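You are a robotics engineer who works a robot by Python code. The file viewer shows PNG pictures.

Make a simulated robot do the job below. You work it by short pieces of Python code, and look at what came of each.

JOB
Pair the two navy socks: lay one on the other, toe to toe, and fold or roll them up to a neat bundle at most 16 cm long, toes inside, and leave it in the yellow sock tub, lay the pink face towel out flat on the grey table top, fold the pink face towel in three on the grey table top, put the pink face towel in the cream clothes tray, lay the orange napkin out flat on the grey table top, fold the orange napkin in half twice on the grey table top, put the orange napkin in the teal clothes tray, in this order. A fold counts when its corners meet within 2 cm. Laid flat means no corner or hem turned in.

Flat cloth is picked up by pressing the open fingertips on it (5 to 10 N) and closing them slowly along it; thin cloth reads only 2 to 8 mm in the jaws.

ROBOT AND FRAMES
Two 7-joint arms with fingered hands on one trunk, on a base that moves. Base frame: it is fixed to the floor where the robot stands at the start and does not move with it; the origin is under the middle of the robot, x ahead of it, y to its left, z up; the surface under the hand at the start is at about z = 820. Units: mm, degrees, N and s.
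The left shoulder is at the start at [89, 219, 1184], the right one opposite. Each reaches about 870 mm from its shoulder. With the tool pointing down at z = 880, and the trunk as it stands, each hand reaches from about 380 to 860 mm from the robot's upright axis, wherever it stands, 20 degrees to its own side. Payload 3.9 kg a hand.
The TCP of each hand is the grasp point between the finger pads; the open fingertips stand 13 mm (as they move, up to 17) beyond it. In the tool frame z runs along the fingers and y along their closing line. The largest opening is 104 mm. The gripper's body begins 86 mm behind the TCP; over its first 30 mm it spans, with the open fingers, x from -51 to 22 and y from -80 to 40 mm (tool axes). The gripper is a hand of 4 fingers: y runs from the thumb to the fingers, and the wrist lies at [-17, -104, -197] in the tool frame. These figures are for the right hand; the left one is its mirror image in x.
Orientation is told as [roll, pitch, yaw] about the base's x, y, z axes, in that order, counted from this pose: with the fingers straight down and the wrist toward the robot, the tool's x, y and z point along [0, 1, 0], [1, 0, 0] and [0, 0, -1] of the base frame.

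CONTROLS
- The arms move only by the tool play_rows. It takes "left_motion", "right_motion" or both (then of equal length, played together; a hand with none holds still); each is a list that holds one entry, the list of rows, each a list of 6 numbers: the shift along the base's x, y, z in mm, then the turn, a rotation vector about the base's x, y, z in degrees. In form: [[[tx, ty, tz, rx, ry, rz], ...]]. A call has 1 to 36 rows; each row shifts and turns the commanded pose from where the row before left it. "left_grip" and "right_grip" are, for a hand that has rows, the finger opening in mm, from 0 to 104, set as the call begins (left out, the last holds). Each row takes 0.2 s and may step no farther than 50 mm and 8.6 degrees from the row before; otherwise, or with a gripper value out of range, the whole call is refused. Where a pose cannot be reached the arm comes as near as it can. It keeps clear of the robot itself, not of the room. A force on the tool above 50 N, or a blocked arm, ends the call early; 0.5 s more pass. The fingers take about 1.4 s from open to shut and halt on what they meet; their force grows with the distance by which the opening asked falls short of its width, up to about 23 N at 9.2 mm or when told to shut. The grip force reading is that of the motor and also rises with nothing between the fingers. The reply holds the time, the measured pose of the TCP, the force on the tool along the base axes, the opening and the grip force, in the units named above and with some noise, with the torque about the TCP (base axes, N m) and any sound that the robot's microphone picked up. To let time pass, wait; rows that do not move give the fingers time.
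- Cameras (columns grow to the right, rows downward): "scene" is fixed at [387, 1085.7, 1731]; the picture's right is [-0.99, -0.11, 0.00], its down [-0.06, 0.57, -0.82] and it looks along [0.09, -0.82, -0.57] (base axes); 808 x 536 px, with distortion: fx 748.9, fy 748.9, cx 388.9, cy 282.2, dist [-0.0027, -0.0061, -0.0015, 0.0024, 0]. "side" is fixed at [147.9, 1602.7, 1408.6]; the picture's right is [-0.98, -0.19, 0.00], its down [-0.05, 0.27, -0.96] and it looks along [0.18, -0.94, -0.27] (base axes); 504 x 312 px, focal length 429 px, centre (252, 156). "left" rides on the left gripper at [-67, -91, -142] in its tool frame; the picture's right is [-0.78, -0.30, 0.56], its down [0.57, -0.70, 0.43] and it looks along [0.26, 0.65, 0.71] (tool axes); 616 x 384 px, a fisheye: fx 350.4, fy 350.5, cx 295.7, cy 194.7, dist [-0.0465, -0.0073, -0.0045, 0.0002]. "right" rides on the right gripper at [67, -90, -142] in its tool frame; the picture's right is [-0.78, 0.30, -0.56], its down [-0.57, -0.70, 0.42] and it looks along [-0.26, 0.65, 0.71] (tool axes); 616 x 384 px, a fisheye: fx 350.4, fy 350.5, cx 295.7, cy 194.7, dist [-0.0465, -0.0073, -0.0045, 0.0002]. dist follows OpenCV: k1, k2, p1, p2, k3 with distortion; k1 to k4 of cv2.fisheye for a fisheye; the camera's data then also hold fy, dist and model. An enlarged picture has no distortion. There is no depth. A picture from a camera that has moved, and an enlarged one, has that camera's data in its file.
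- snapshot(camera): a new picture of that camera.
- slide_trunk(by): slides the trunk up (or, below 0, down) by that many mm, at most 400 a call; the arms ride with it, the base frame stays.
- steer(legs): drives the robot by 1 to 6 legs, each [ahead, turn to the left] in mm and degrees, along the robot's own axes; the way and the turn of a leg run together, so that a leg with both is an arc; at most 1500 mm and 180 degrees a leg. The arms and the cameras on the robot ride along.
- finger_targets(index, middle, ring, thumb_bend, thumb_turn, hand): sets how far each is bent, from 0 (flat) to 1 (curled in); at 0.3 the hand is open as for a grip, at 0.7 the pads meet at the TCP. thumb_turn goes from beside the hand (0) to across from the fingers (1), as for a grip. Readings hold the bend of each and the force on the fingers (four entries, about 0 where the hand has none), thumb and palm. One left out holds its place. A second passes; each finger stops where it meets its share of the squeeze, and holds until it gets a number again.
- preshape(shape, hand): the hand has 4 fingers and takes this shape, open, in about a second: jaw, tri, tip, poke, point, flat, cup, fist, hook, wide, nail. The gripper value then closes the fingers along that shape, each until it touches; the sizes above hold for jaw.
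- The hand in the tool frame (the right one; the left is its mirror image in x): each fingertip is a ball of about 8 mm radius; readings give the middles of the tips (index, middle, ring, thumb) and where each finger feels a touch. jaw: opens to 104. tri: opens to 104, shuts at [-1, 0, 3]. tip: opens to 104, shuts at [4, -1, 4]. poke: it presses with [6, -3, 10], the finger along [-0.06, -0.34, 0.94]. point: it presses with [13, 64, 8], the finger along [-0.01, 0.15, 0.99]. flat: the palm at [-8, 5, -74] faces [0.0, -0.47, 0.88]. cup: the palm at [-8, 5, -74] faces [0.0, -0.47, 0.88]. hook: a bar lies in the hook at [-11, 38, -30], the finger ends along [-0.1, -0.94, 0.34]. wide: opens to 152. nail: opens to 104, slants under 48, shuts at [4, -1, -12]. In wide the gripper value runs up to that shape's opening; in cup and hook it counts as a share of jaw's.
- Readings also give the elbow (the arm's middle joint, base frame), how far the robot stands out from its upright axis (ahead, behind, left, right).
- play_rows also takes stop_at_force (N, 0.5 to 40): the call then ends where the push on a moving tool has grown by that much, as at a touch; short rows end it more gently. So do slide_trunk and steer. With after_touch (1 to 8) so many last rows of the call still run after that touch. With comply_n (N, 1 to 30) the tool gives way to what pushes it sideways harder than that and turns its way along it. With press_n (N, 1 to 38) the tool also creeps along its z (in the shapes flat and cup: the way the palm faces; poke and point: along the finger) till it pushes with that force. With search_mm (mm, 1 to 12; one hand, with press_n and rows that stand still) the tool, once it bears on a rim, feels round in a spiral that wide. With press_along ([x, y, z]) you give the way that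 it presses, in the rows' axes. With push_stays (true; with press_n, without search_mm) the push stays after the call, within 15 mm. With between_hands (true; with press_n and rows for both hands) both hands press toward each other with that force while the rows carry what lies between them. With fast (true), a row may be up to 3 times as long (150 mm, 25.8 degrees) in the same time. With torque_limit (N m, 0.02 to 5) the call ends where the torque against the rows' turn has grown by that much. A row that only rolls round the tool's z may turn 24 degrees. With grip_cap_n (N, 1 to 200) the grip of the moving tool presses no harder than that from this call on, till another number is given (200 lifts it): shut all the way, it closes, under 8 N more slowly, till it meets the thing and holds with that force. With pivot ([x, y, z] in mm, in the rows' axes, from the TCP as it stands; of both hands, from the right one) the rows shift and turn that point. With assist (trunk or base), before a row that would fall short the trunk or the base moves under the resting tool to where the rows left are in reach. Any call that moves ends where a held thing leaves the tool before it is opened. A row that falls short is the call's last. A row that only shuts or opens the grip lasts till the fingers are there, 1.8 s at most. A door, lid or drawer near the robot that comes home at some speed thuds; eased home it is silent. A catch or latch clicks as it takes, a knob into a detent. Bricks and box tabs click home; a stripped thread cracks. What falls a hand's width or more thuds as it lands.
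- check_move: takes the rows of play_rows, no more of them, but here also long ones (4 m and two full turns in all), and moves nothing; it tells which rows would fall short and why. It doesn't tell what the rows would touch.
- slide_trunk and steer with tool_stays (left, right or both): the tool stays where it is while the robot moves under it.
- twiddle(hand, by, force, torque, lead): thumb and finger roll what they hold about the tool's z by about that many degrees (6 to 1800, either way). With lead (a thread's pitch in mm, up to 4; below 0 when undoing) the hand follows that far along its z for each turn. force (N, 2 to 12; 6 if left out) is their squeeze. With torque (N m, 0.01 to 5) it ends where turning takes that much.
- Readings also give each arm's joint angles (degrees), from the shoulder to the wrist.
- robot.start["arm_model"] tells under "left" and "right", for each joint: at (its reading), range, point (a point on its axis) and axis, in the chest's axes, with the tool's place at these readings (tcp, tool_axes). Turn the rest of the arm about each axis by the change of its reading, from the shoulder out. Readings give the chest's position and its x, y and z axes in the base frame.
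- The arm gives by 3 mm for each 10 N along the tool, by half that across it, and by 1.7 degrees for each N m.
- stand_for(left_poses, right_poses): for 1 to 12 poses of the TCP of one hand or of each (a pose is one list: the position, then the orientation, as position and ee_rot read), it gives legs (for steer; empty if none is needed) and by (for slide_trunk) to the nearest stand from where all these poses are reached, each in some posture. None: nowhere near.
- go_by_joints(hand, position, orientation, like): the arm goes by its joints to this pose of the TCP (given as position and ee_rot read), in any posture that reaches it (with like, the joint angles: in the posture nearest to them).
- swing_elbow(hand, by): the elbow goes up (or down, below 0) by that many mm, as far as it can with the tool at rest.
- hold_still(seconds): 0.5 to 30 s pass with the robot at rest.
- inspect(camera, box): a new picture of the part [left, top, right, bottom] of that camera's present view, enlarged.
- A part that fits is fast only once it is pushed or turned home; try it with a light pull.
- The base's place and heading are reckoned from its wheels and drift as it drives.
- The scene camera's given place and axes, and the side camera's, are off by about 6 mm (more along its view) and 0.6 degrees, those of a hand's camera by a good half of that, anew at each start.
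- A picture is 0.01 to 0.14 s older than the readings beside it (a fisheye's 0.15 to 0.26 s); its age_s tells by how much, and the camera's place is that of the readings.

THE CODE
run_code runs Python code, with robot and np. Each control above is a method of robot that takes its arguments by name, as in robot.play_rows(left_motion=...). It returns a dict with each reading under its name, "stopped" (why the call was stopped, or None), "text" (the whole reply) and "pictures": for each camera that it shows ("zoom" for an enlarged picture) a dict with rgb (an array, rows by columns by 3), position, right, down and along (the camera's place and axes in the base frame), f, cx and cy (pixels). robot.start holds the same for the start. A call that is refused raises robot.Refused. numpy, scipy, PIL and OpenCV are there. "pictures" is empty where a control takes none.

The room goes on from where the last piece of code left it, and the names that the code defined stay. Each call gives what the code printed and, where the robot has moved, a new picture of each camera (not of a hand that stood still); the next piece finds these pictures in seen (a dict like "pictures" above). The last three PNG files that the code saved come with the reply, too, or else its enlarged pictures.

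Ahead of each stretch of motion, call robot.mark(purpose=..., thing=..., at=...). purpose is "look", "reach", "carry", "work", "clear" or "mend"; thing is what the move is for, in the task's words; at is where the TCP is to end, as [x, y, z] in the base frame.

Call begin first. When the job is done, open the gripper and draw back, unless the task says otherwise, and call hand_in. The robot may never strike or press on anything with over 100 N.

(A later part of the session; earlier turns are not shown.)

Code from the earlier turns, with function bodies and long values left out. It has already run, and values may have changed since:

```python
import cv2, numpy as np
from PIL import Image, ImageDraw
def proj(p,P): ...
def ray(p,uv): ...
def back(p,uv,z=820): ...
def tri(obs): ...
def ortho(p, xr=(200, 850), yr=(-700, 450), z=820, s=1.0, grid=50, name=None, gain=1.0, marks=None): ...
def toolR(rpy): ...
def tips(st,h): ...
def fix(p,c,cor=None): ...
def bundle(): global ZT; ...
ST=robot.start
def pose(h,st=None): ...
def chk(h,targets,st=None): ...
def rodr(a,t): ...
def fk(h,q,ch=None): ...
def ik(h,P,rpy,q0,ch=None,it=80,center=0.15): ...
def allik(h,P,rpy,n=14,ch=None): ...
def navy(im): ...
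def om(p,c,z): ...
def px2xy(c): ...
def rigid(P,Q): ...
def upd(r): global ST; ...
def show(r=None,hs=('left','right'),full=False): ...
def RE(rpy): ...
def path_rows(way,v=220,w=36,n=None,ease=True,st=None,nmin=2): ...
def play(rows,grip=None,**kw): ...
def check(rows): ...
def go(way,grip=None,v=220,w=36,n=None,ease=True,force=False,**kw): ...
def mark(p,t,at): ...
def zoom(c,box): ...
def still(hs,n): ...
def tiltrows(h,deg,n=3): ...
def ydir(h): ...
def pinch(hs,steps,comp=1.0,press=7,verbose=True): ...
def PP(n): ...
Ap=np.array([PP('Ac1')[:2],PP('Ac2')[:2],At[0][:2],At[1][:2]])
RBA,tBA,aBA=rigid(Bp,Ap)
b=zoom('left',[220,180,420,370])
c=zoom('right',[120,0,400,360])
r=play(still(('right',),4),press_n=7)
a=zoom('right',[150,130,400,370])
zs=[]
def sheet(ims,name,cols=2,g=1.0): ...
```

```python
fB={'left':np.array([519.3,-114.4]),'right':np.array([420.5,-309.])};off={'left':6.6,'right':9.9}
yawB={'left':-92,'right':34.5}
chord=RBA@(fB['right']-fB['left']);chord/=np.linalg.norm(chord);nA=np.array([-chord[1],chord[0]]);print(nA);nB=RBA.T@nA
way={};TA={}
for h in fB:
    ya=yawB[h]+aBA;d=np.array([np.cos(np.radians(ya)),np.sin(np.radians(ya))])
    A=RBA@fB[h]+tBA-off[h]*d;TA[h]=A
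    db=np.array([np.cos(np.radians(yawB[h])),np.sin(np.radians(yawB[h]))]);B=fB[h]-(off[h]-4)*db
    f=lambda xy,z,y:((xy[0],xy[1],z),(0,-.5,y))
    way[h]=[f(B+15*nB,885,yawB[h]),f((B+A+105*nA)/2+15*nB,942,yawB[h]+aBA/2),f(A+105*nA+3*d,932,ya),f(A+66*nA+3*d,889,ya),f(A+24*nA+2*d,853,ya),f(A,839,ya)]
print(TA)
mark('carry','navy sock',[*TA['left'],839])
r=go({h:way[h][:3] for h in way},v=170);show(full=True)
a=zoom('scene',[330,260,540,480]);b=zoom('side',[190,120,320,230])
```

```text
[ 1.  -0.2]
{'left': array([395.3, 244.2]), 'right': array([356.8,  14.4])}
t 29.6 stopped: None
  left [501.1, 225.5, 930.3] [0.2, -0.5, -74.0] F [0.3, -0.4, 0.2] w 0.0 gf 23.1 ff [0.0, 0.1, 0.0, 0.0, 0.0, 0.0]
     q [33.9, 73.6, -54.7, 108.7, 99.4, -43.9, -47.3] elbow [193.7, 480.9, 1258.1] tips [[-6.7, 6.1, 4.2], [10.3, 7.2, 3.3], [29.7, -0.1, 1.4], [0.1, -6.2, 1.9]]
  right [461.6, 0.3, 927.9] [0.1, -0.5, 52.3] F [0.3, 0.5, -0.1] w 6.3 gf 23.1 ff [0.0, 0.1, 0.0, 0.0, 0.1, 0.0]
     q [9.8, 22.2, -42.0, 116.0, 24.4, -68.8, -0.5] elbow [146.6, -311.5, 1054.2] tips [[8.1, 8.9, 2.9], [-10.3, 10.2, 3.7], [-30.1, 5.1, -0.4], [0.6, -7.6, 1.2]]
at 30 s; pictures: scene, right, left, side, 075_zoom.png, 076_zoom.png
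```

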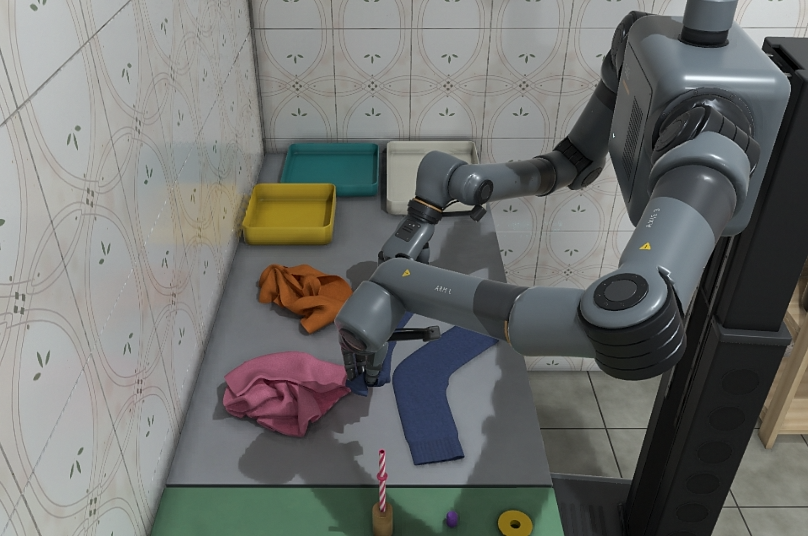

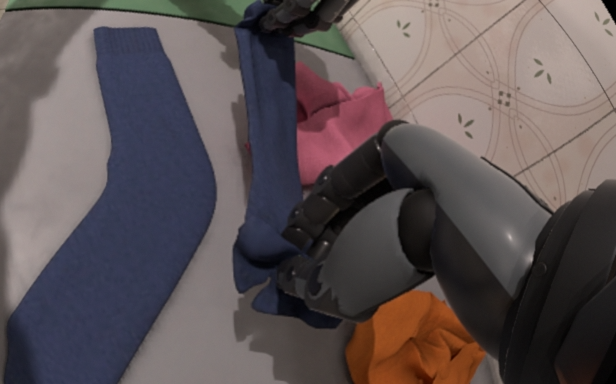

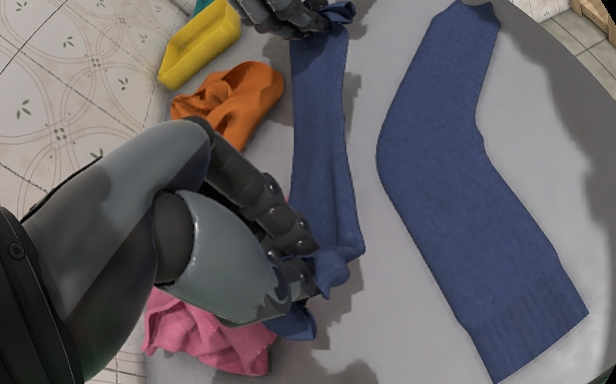

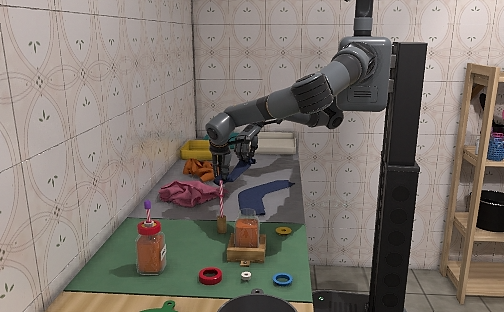

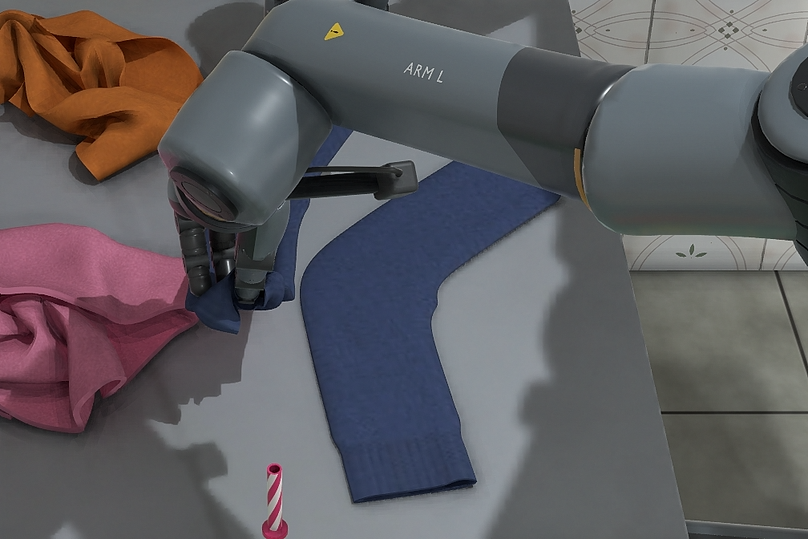

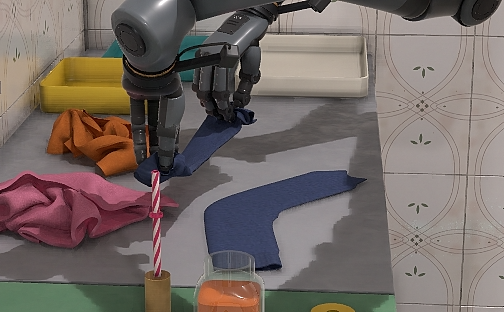

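```python
a=zoom('left',[230,0,420,350]);b=zoom('right',[180,0,380,340]);c=zoom('side',[205,145,265,195])
sheet([a['rgb'],b['rgb'],c['rgb']],'a.png',g=1.4)
```

```text
at 30 s; pictures: a.png
```

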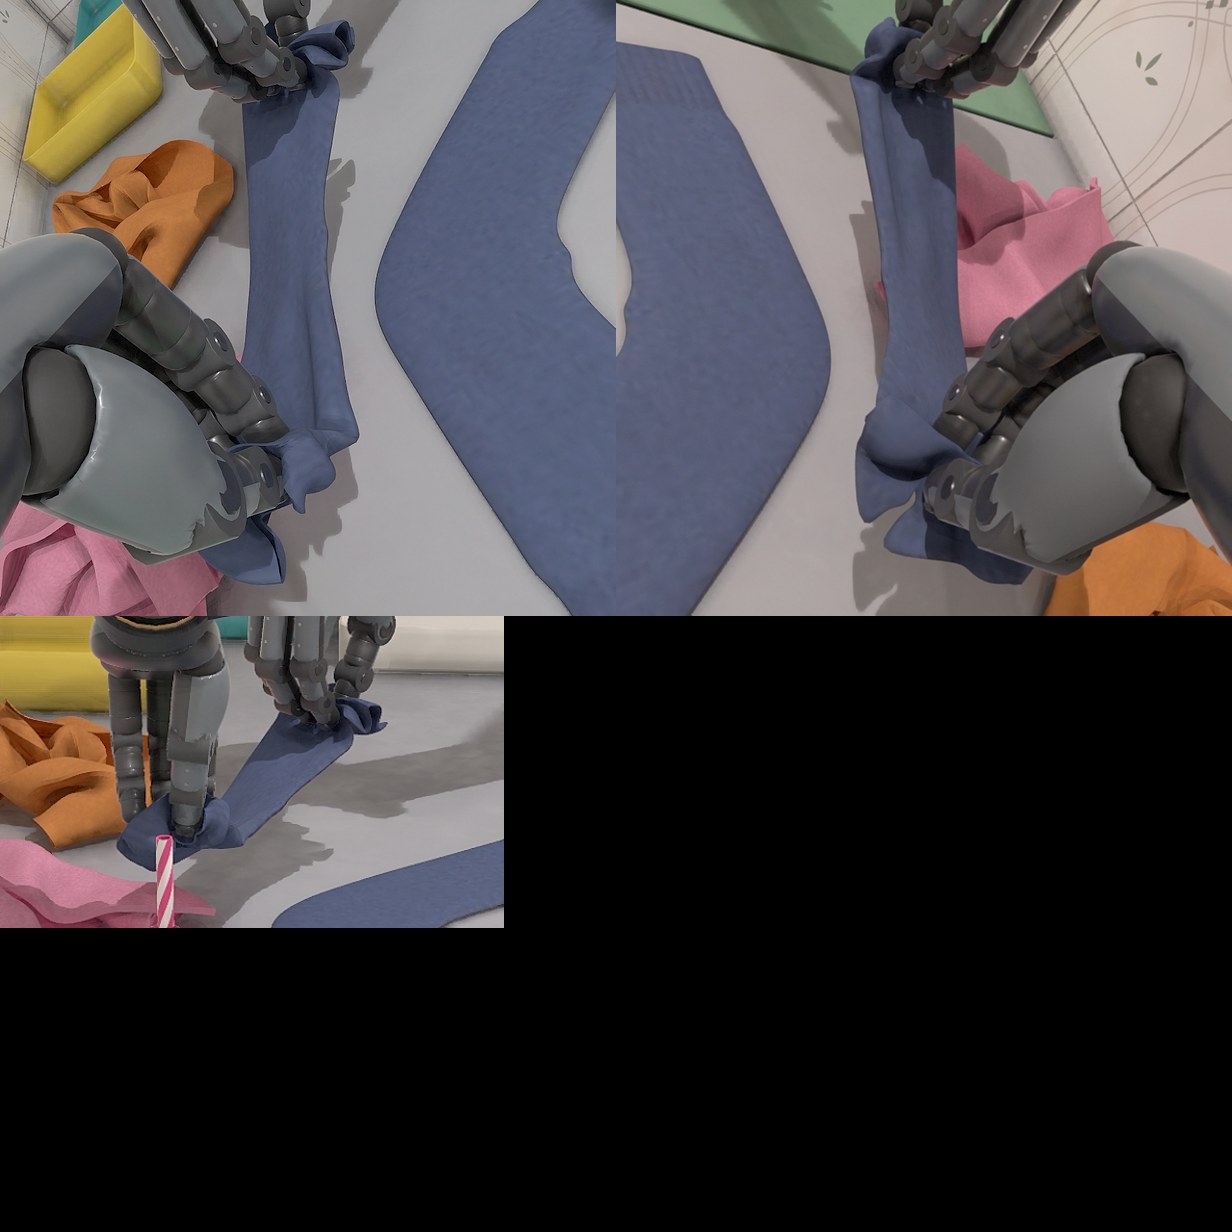

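```python
r=go({h:way[h][3:] for h in way},v=110);show(full=True)
a=zoom('left',[200,0,480,380]);b=zoom('right',[150,0,400,380]);c=zoom('scene',[330,260,540,480])
ortho(fix(a,'left'),z=826,name='o_l.png',xr=(230,530),yr=(-130,340),s=2,marks=Ap);ortho(fix(b,'right'),z=826,name='o_r.png',xr=(230,530),yr=(-130,340),s=2,marks=Ap)
sheet([a['rgb'],b['rgb']],'a.png',g=1.4)
```

```text
t 31.9 stopped: None
  left [395.9, 243.7, 837.8] [-0.1, -0.4, -74.3] F [-0.2, 0.0, 1.2] w 0.0 gf 22.3 ff [0.0, 0.0, 0.1, 0.0, 0.1, 0.1]
     q [19.6, 77.9, -60.5, 115.3, 93.1, -29.3, -52.3] elbow [145.5, 497.3, 1252.7] tips [[-6.7, 6.1, 4.2], [10.3, 7.2, 3.3], [29.7, -0.1, 1.4], [0.1, -6.2, 1.9]]
  right [357.5, 15.8, 840.1] [-0.3, -0.3, 52.2] F [0.2, 0.0, 0.5] w 6.3 gf 22.3 ff [0.0, 0.1, 0.0, 0.1, 0.0, 0.0]
     q [-6.9, 23.3, -52.6, 115.6, 6.9, -55.5, 2.2] elbow [50.7, -313.8, 1047.5] tips [[8.1, 8.9, 2.9], [-10.3, 10.2, 3.7], [-30.1, 5.1, -0.4], [0.6, -7.6, 1.2]]
at 32 s; pictures: scene, right, left, side, o_l.png, o_r.png, a.png
```

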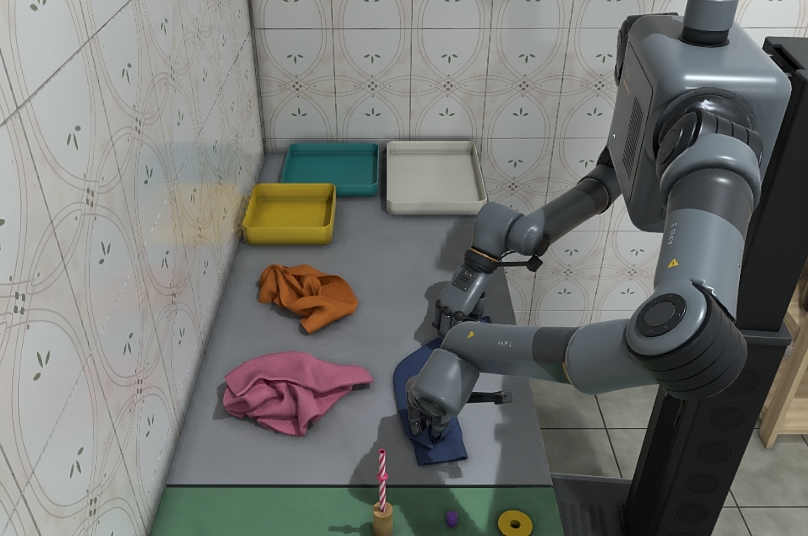

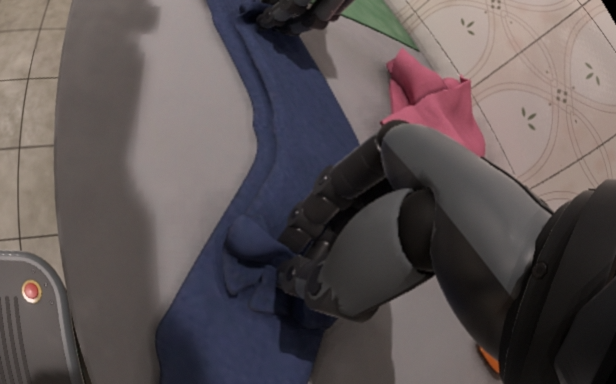

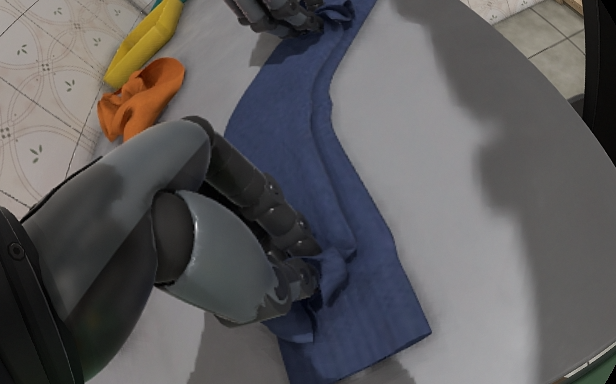

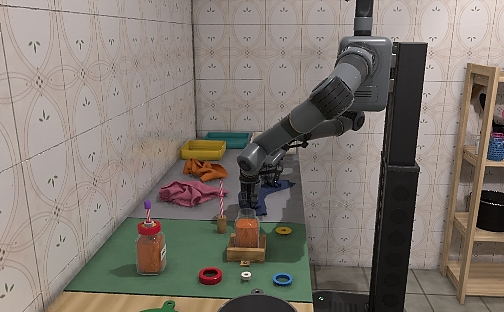

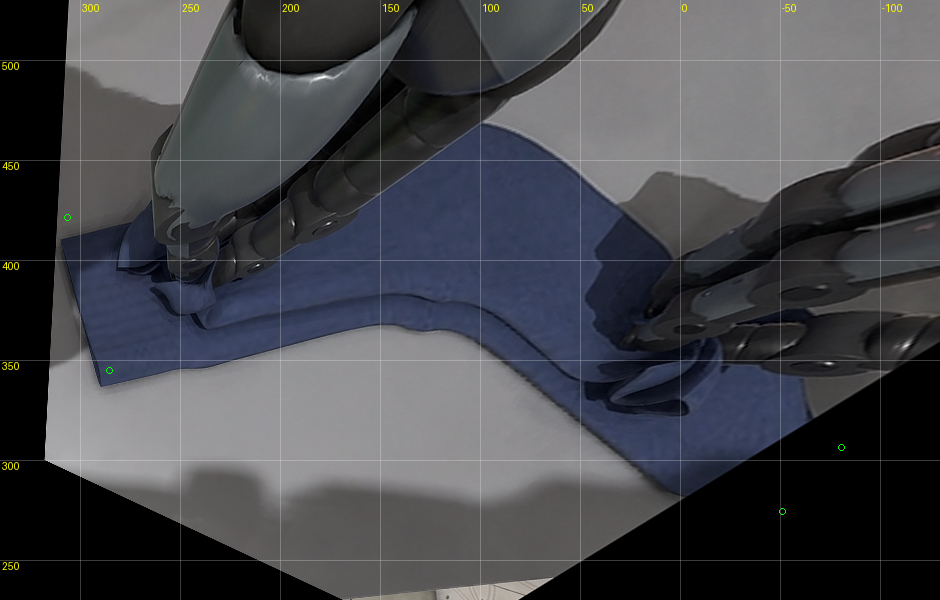

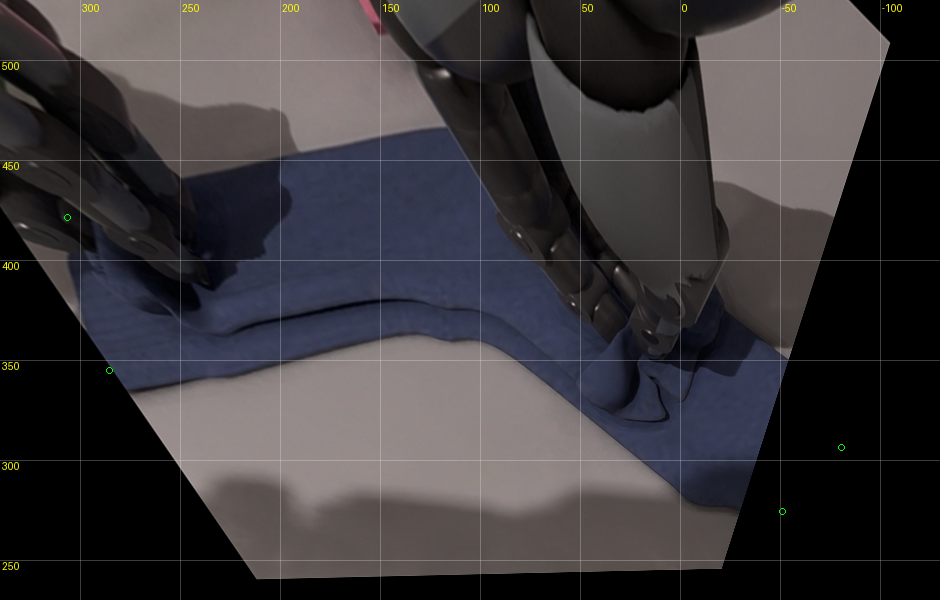

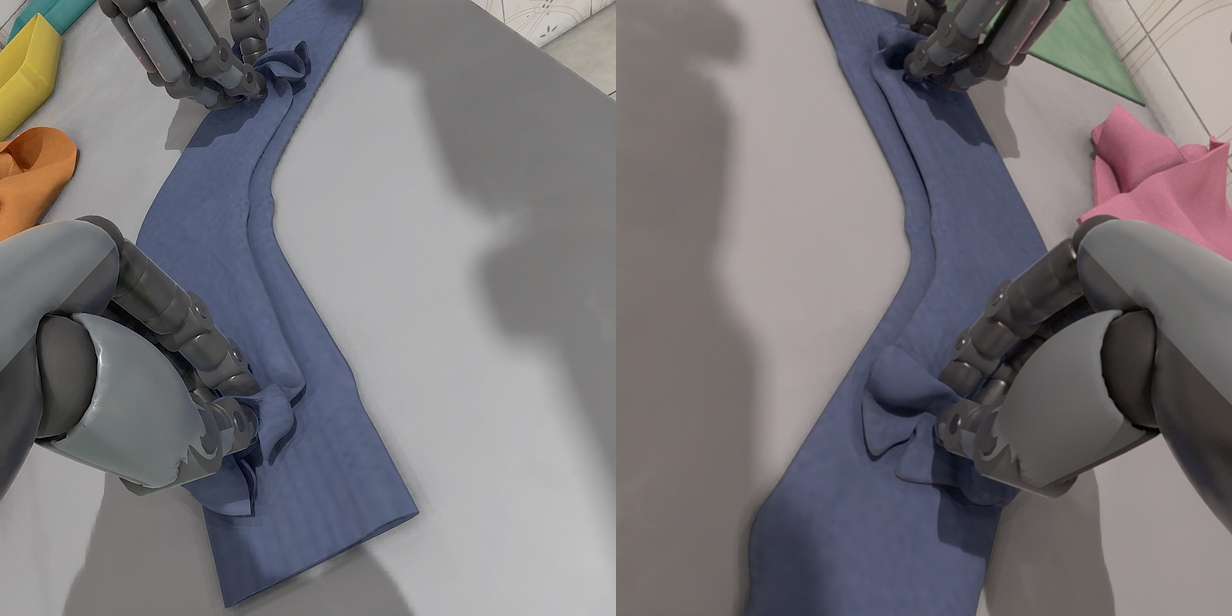

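```python
mark('work','navy sock',[340,-5,836])
r=go({'left':[((388,246,837),None)],'right':[((350,17,837),None)]},n=2,ease=False)
def unpinch(ws,steps=3,comp=1.0,press=3):
    w0={h:ST[h+'_width'] for h in ws};w=dict(w0)
    for k in range(1,steps+1):
        rows={};g={}
        for h in ws:
            s=w0[h]+(ws[h]-w0[h])*k/steps;c=comp[h] if isinstance(comp,dict) else comp
            d=-ydir(h)*c*(s-w[h])/2;w[h]=s;g[h]=s
            rows[h]=np.tile(np.concatenate([d/2,[0,0,0]]),(2,1))
        r=play(rows,grip=g,**({'press_n':press} if press else {}));show(hs=tuple(ws))
        if r['stopped']: break
unpinch({'left':50,'right':66},steps=2,comp=1.1)
a=zoom('left',[200,0,480,380]);b=zoom('right',[150,0,400,380])
sheet([a['rgb'],b['rgb']],'a.png',g=1.4)
```

```text
t 33.4 stopped: None
  left [383.6, 259.3, 836.9] [-0.1, -0.4, -74.3] F [-0.5, -0.7, 0.7] w 25.6 gf 0.0 ff [0.0, 0.0, 0.0, 0.0, 0.1, 0.0]
  right [339.7, 3.4, 837.4] [-0.2, -0.3, 52.3] F [-0.5, -0.3, -0.1] w 35.3 gf 0.1 ff [0.0, 0.1, 0.1, 0.0, 0.0, 0.0]
t 34.4 stopped: None
  left [380.1, 271.6, 835.5] [-0.1, -0.5, -74.3] F [0.0, -0.4, 0.5] w 49.4 gf 0.0 ff [0.0, 0.1, 0.0, 0.0, 0.0, 0.0]
  right [330.2, -9.4, 835.7] [-0.2, -0.3, 52.3] F [-0.6, 0.4, 0.1] w 70.4 gf 2.0 ff [0.0, 0.1, 0.0, 0.0, 0.0, 0.1]
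at 34 s; pictures: scene, right, left, side, a.png
```

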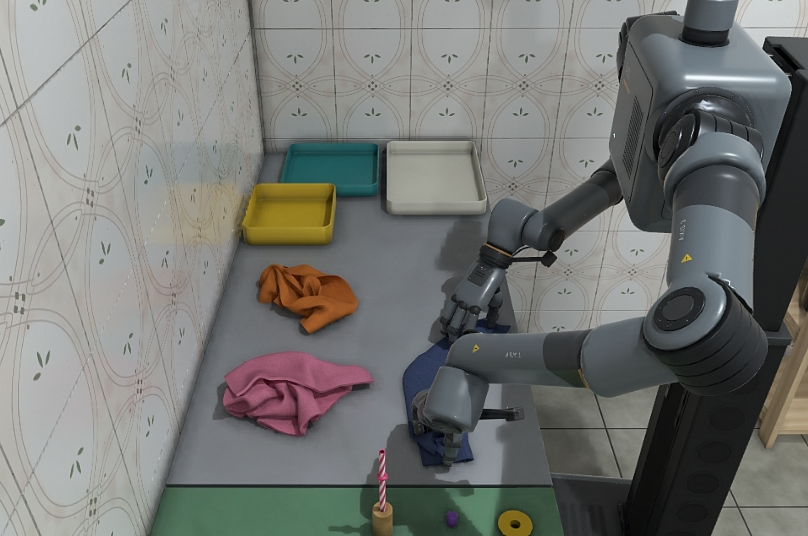

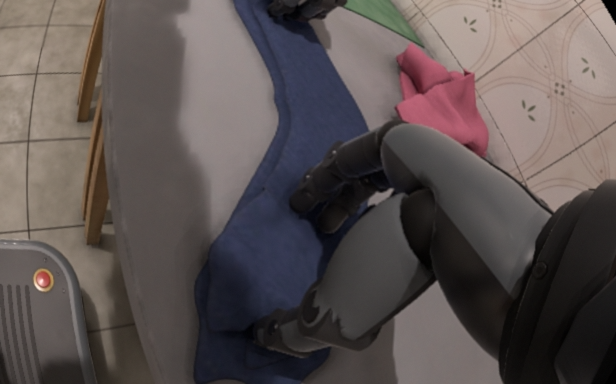

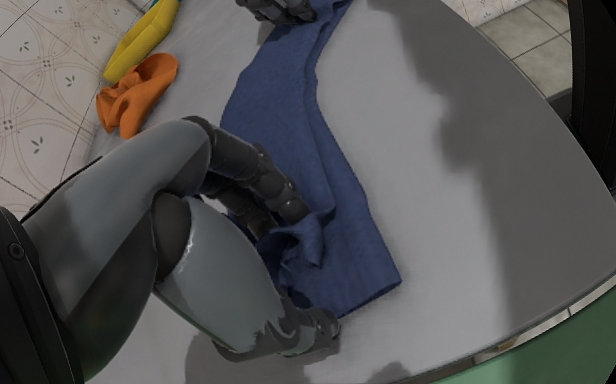

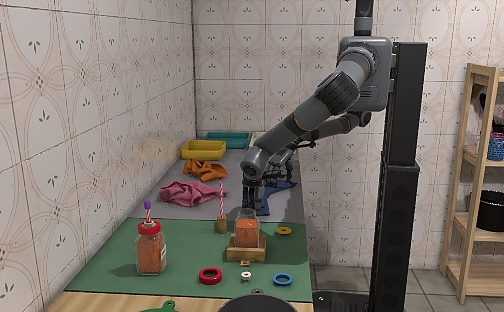

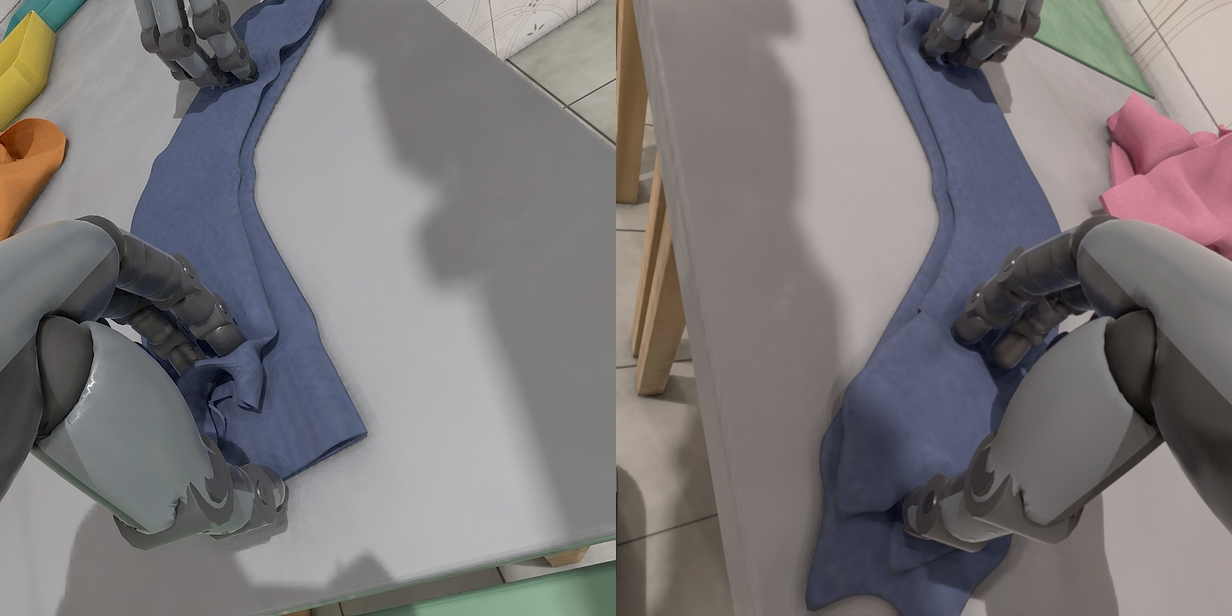

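```python
a2=zoom('left',[230,170,420,350]);b2=zoom('right',[170,170,370,384]);c=zoom('scene',[395,400,490,475])
ortho(fix(a,'left'),z=826,name='o_l.png',xr=(230,530),yr=(-130,340),s=2,marks=tips(ST,'left'));ortho(fix(b2,'right'),z=826,name='o_r.png',xr=(220,420),yr=(-130,100),s=3,marks=tips(ST,'right'),gain=1.5)
sheet([a2['rgb'],b2['rgb'],c['rgb']],'a.png',g=1.5)
```

```text
at 34 s; pictures: o_l.png, o_r.png, a.png
```

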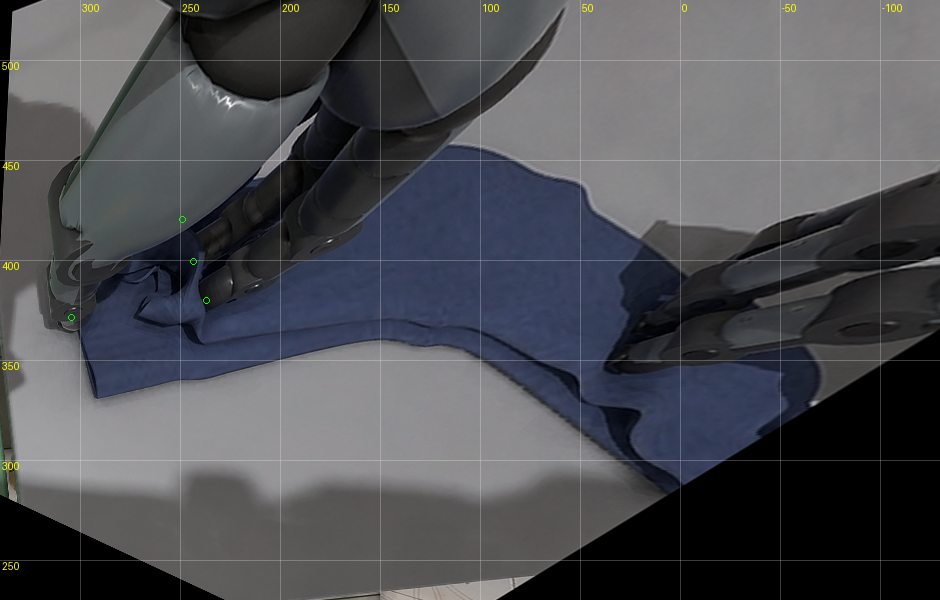

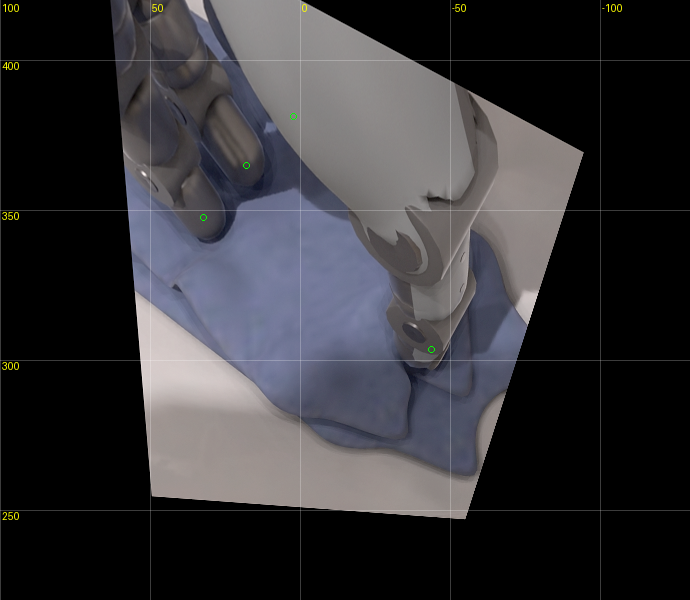

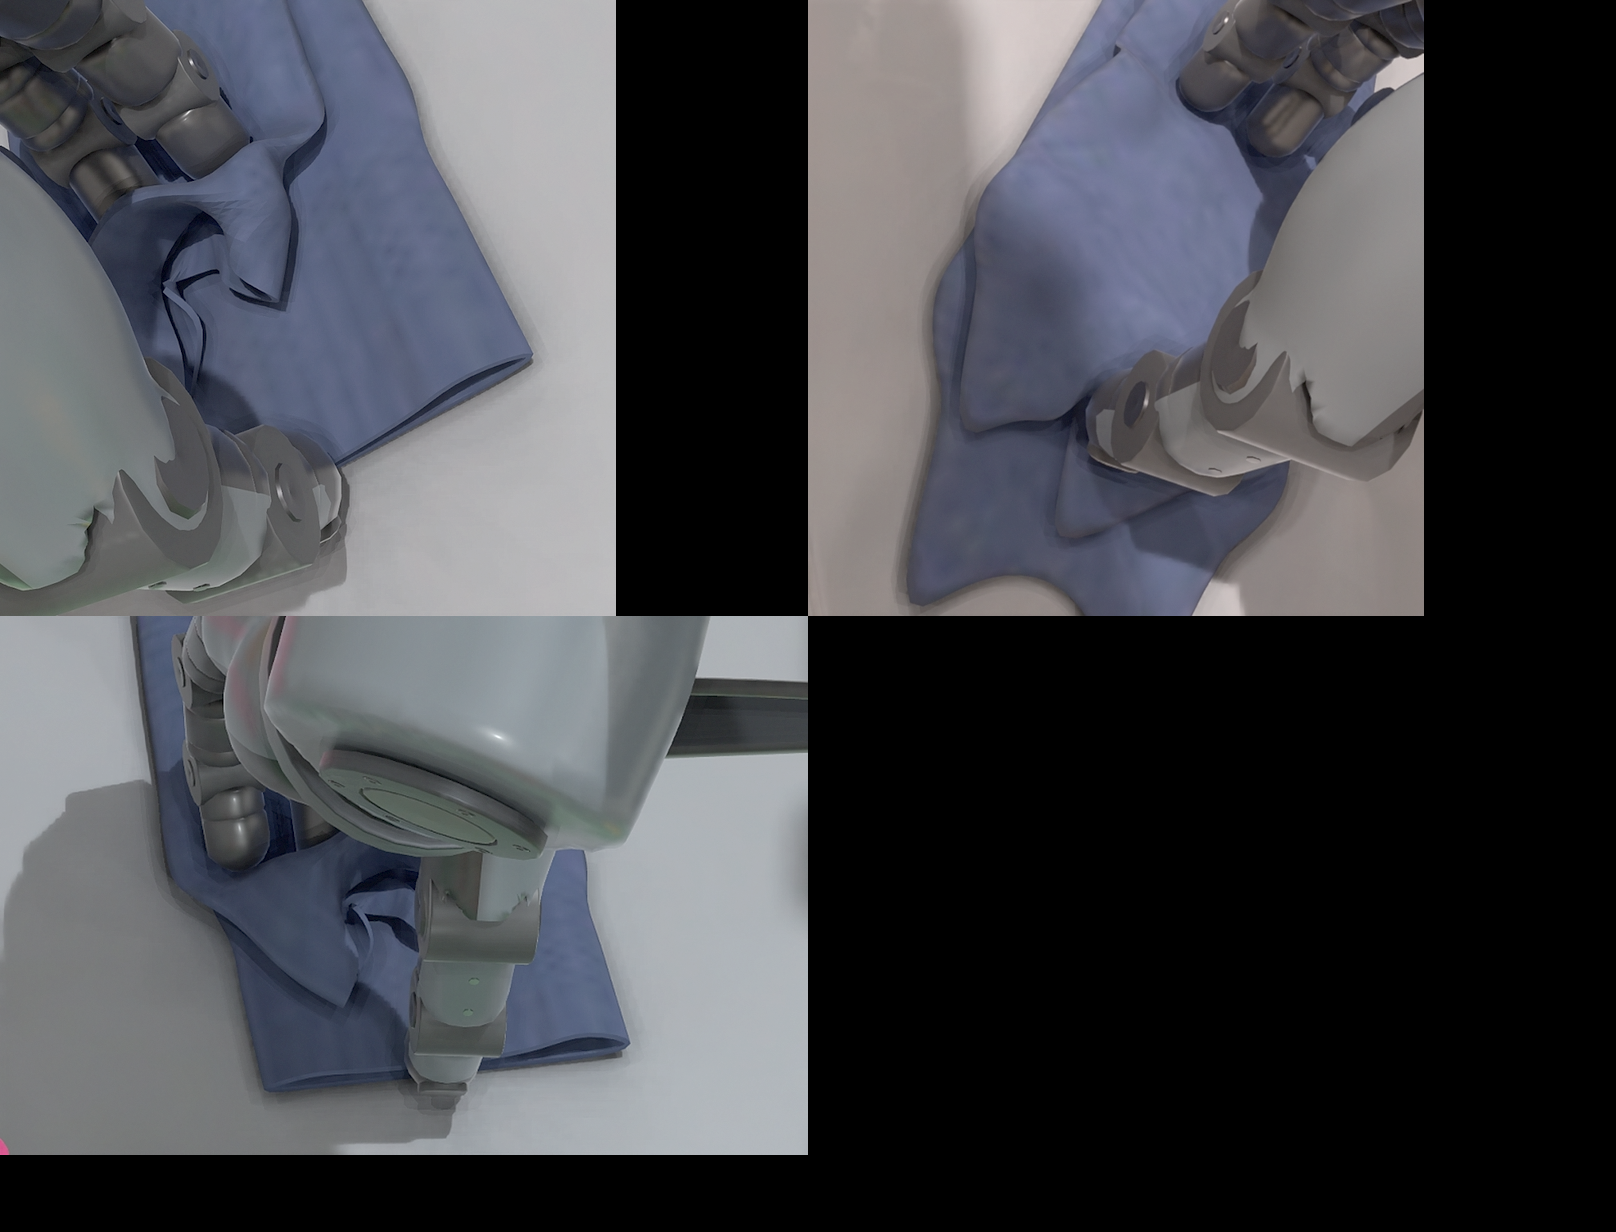

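```python
mark('mend','navy sock',[323,-19,835])
r=play(still(('right',),3),press_n=3);show(hs=('right',))
unpinch({'right':92},steps=1,comp=1.0,press=3)
b2=zoom('right',[170,170,370,384])
ortho(fix(b2,'right'),z=826,name='o_r.png',xr=(220,420),yr=(-130,100),s=3,marks=tips(ST,'right'),gain=1.5)
p=np.array(ST['left_position']);d=-ydir('left')
mark('mend','navy sock',p+58*d)
r=go({'left':[(p+6*d+[0,0,6],None),(p+30*d+[-2,0,4],None),(p+56*d+[-4,0,1.5],None)]},grip={'left':36},v=60);show(full=True)
a2=zoom('left',[200,100,440,350]);c=zoom('scene',[395,390,500,480])
sheet([a2['rgb'],b2['rgb'],c['rgb']],'a.png',g=1.5)
```

```text
t 35.5 stopped: None
  right [329.5, -7.7, 836.4] [-0.2, -0.4, 52.3] F [0.8, 1.6, 4.3] w 47.7 gf 1.5 ff [0.0, 0.0, 0.0, 0.0, 0.0, 0.0]
t 36.4 stopped: None
  right [314.2, -26.0, 834.8] [-0.2, -0.4, 52.3] F [-0.3, -0.4, 1.9] w 91.3 gf 0.0 ff [0.0, 0.0, 0.0, 0.0, 0.1, 0.0]
t 38.4 stopped: None
  left [358.2, 326.7, 837.4] [-0.2, -0.3, -74.5] F [-0.1, 0.3, 0.4] w 36.0 gf 0.1 ff [0.0, 0.0, 0.0, 0.1, 0.0, 0.0]
     q [9.5, 86.1, -51.5, 111.5, 115.4, -32.1, -77.3] elbow [111.5, 509.0, 1284.8] tips [[-8.9, 26.0, 4.0], [12.0, 25.6, 4.1], [32.2, 27.1, 0.5], [-0.2, -26.5, 3.2]]
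  right [315.8, -26.5, 834.6] [-0.3, -0.5, 52.3] F [0.2, -0.4, 1.9] w 91.1 gf 0.1 ff [0.0, 0.0, 0.0, 0.0, 0.0, 0.1]
     q [-15.3, 31.5, -51.5, 122.6, 6.2, -50.8, 1.1] elbow [8.2, -353.8, 1068.5] tips [[12.0, 52.5, 4.0], [-10.7, 54.8, 4.5], [-34.4, 48.1, 0.6], [0.9, -53.5, 3.2]]
at 38 s; pictures: scene, right, left, side, o_r.png, a.png
```

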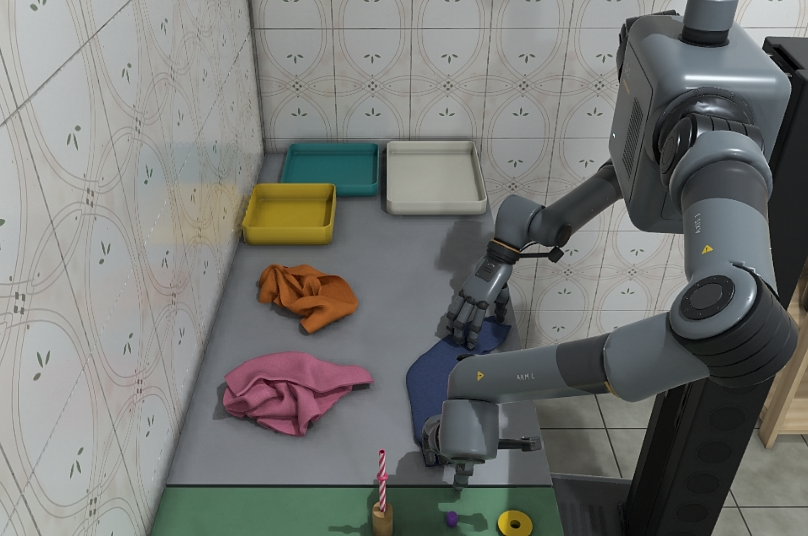

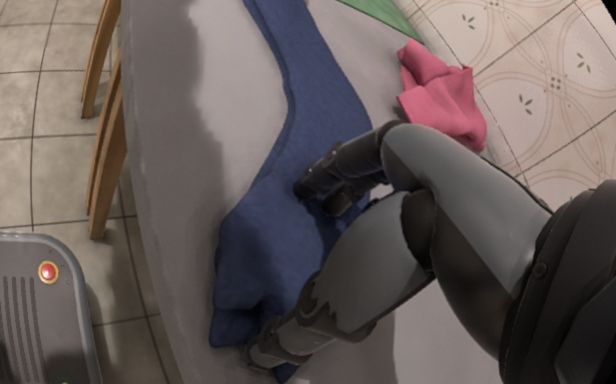

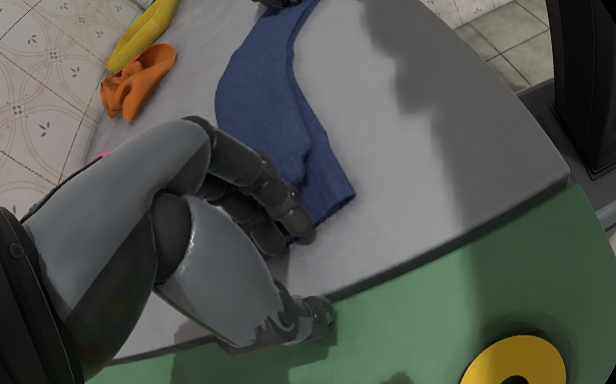

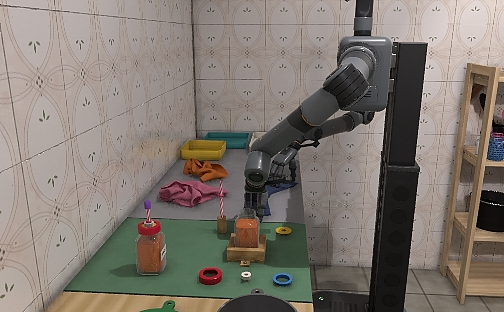

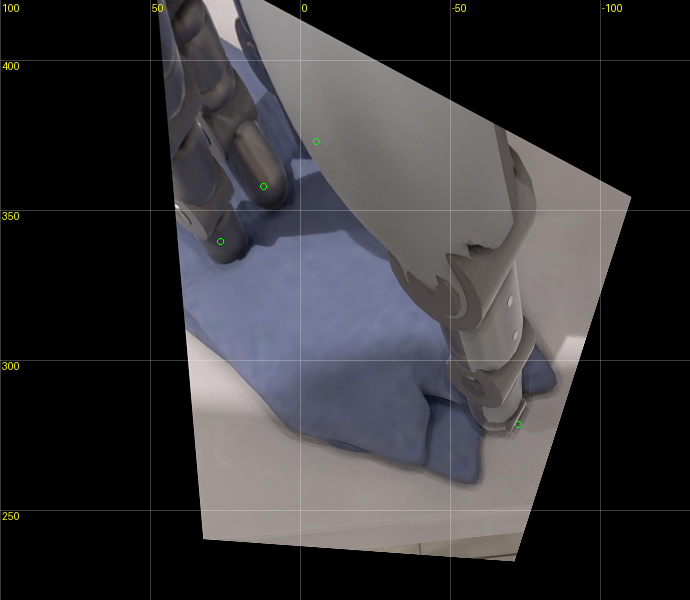

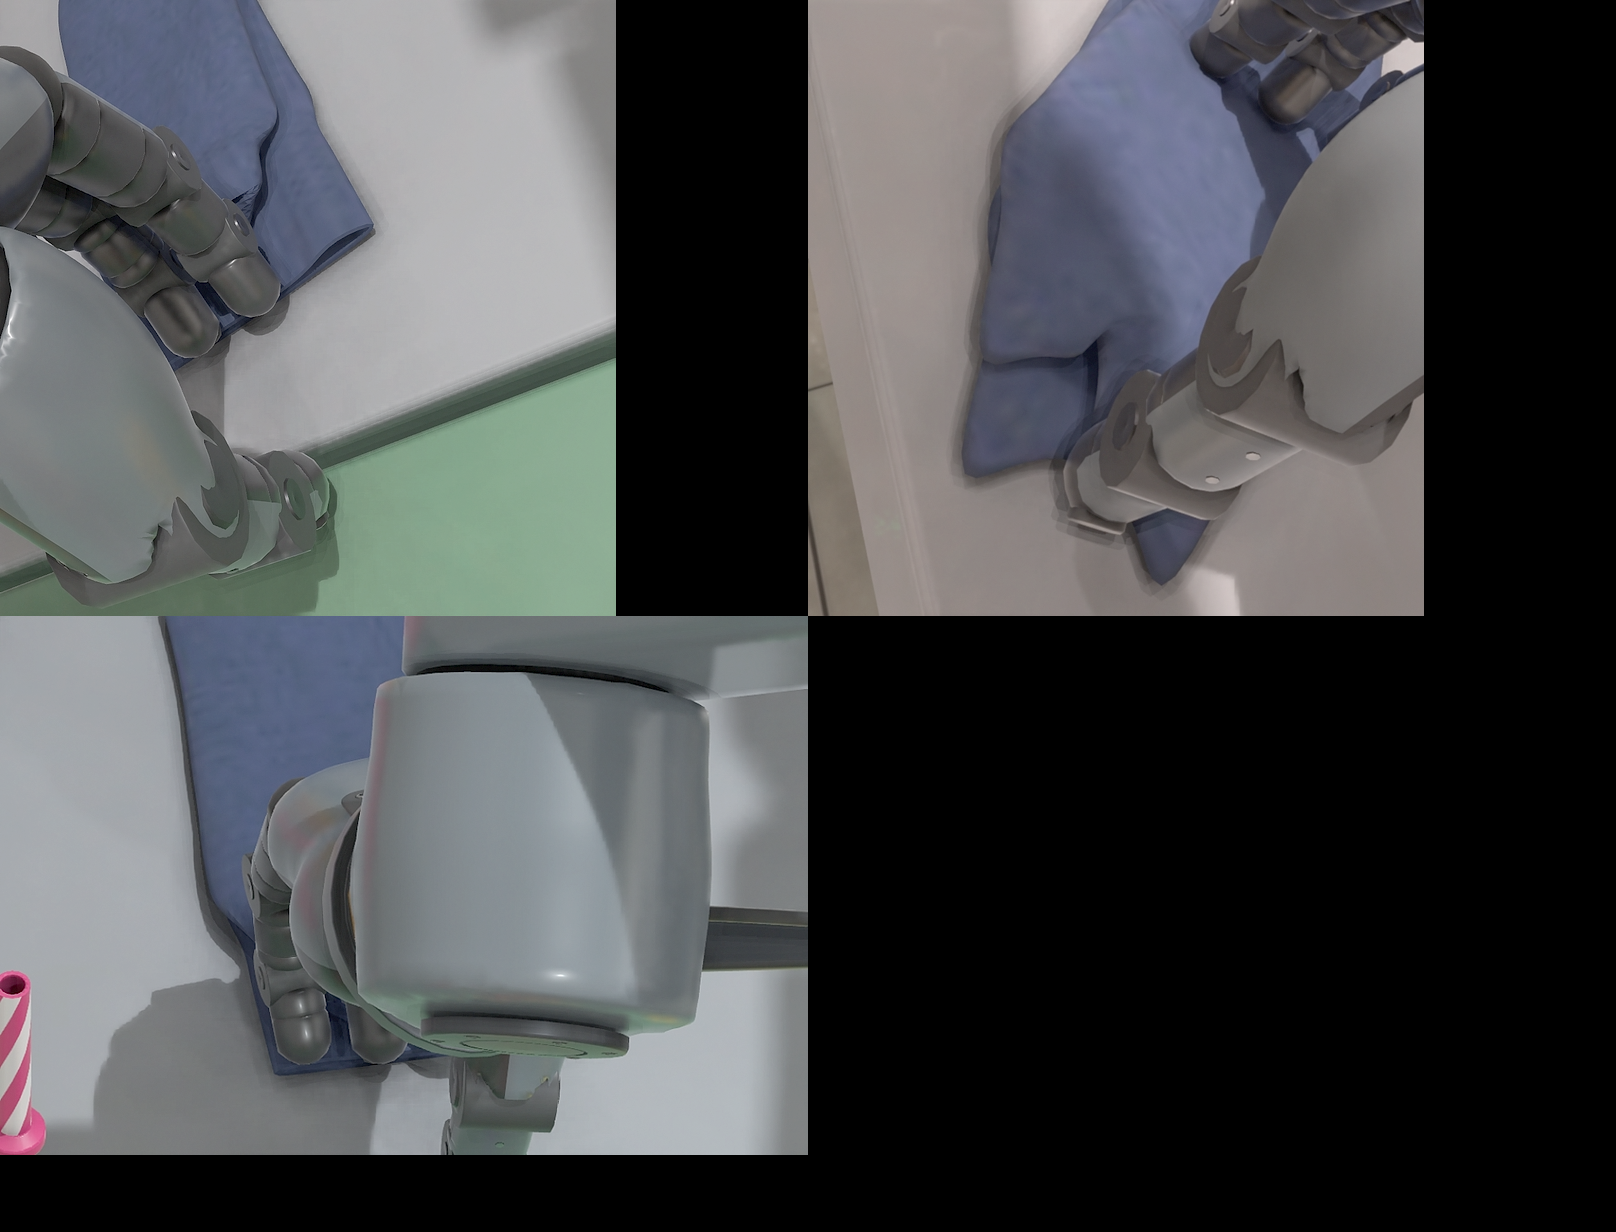

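```python
mark('clear','navy socks',[590,320,1000])
pl=np.array(ST['left_position']);pr=np.array(ST['right_position'])
r=go({'left':[(pl+[0,-3,40],None),((470,290,960),(0,0,-72)),((590,300,1000),(0,0,-70))],'right':[(pr+[1,1,14],None),((320,-19,853),(0,0,51)),((320,-19,853),(0,0,51))]},v=200);show(full=True)
a2=zoom('left',[330,40,616,384]);c=zoom('scene',[370,300,540,480]);b=zoom('right',[150,0,400,380])
ortho(fix(a2,'left'),z=826,name='o_l.png',xr=(230,530),yr=(-130,340),s=2,gain=1.4);ortho(fix(c,'scene'),z=826,name='o_s.png',xr=(230,530),yr=(-130,340),s=2,gain=1.4)
ortho(fix(b,'right'),z=826,name='o_r.png',xr=(230,530),yr=(-130,340),s=2,gain=1.4,marks=tips(ST,'right'));
```

```text
t 40.9 stopped: None
  left [590.6, 301.4, 998.9] [-0.2, -0.3, -70.1] F [0.1, 0.1, 0.2] w 36.0 gf 0.0 ff [0.0, 0.0, 0.1, 0.0, 0.1, 0.1]
     q [41.9, 68.3, -45.7, 86.7, 108.4, -60.9, -56.3] elbow [233.9, 462.8, 1263.8] tips [[-8.9, 26.0, 4.0], [12.0, 25.6, 4.1], [32.2, 27.1, 0.5], [-0.2, -26.5, 3.2]]
  right [320.2, -17.7, 852.6] [0.1, 0.2, 51.0] F [0.3, 0.1, 1.1] w 92.6 gf 0.0 ff [0.0, 0.0, 0.1, 0.0, 0.1, 0.1]
     q [-14.3, 29.9, -51.8, 124.2, 5.3, -55.0, 2.7] elbow [11.2, -348.6, 1067.8] tips [[12.2, 54.2, 4.4], [-11.0, 52.9, 4.0], [-33.5, 53.6, 0.1], [0.6, -55.4, 2.6]]
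at 41 s; pictures: scene, right, left, side, o_l.png, o_s.png, o_r.png
```

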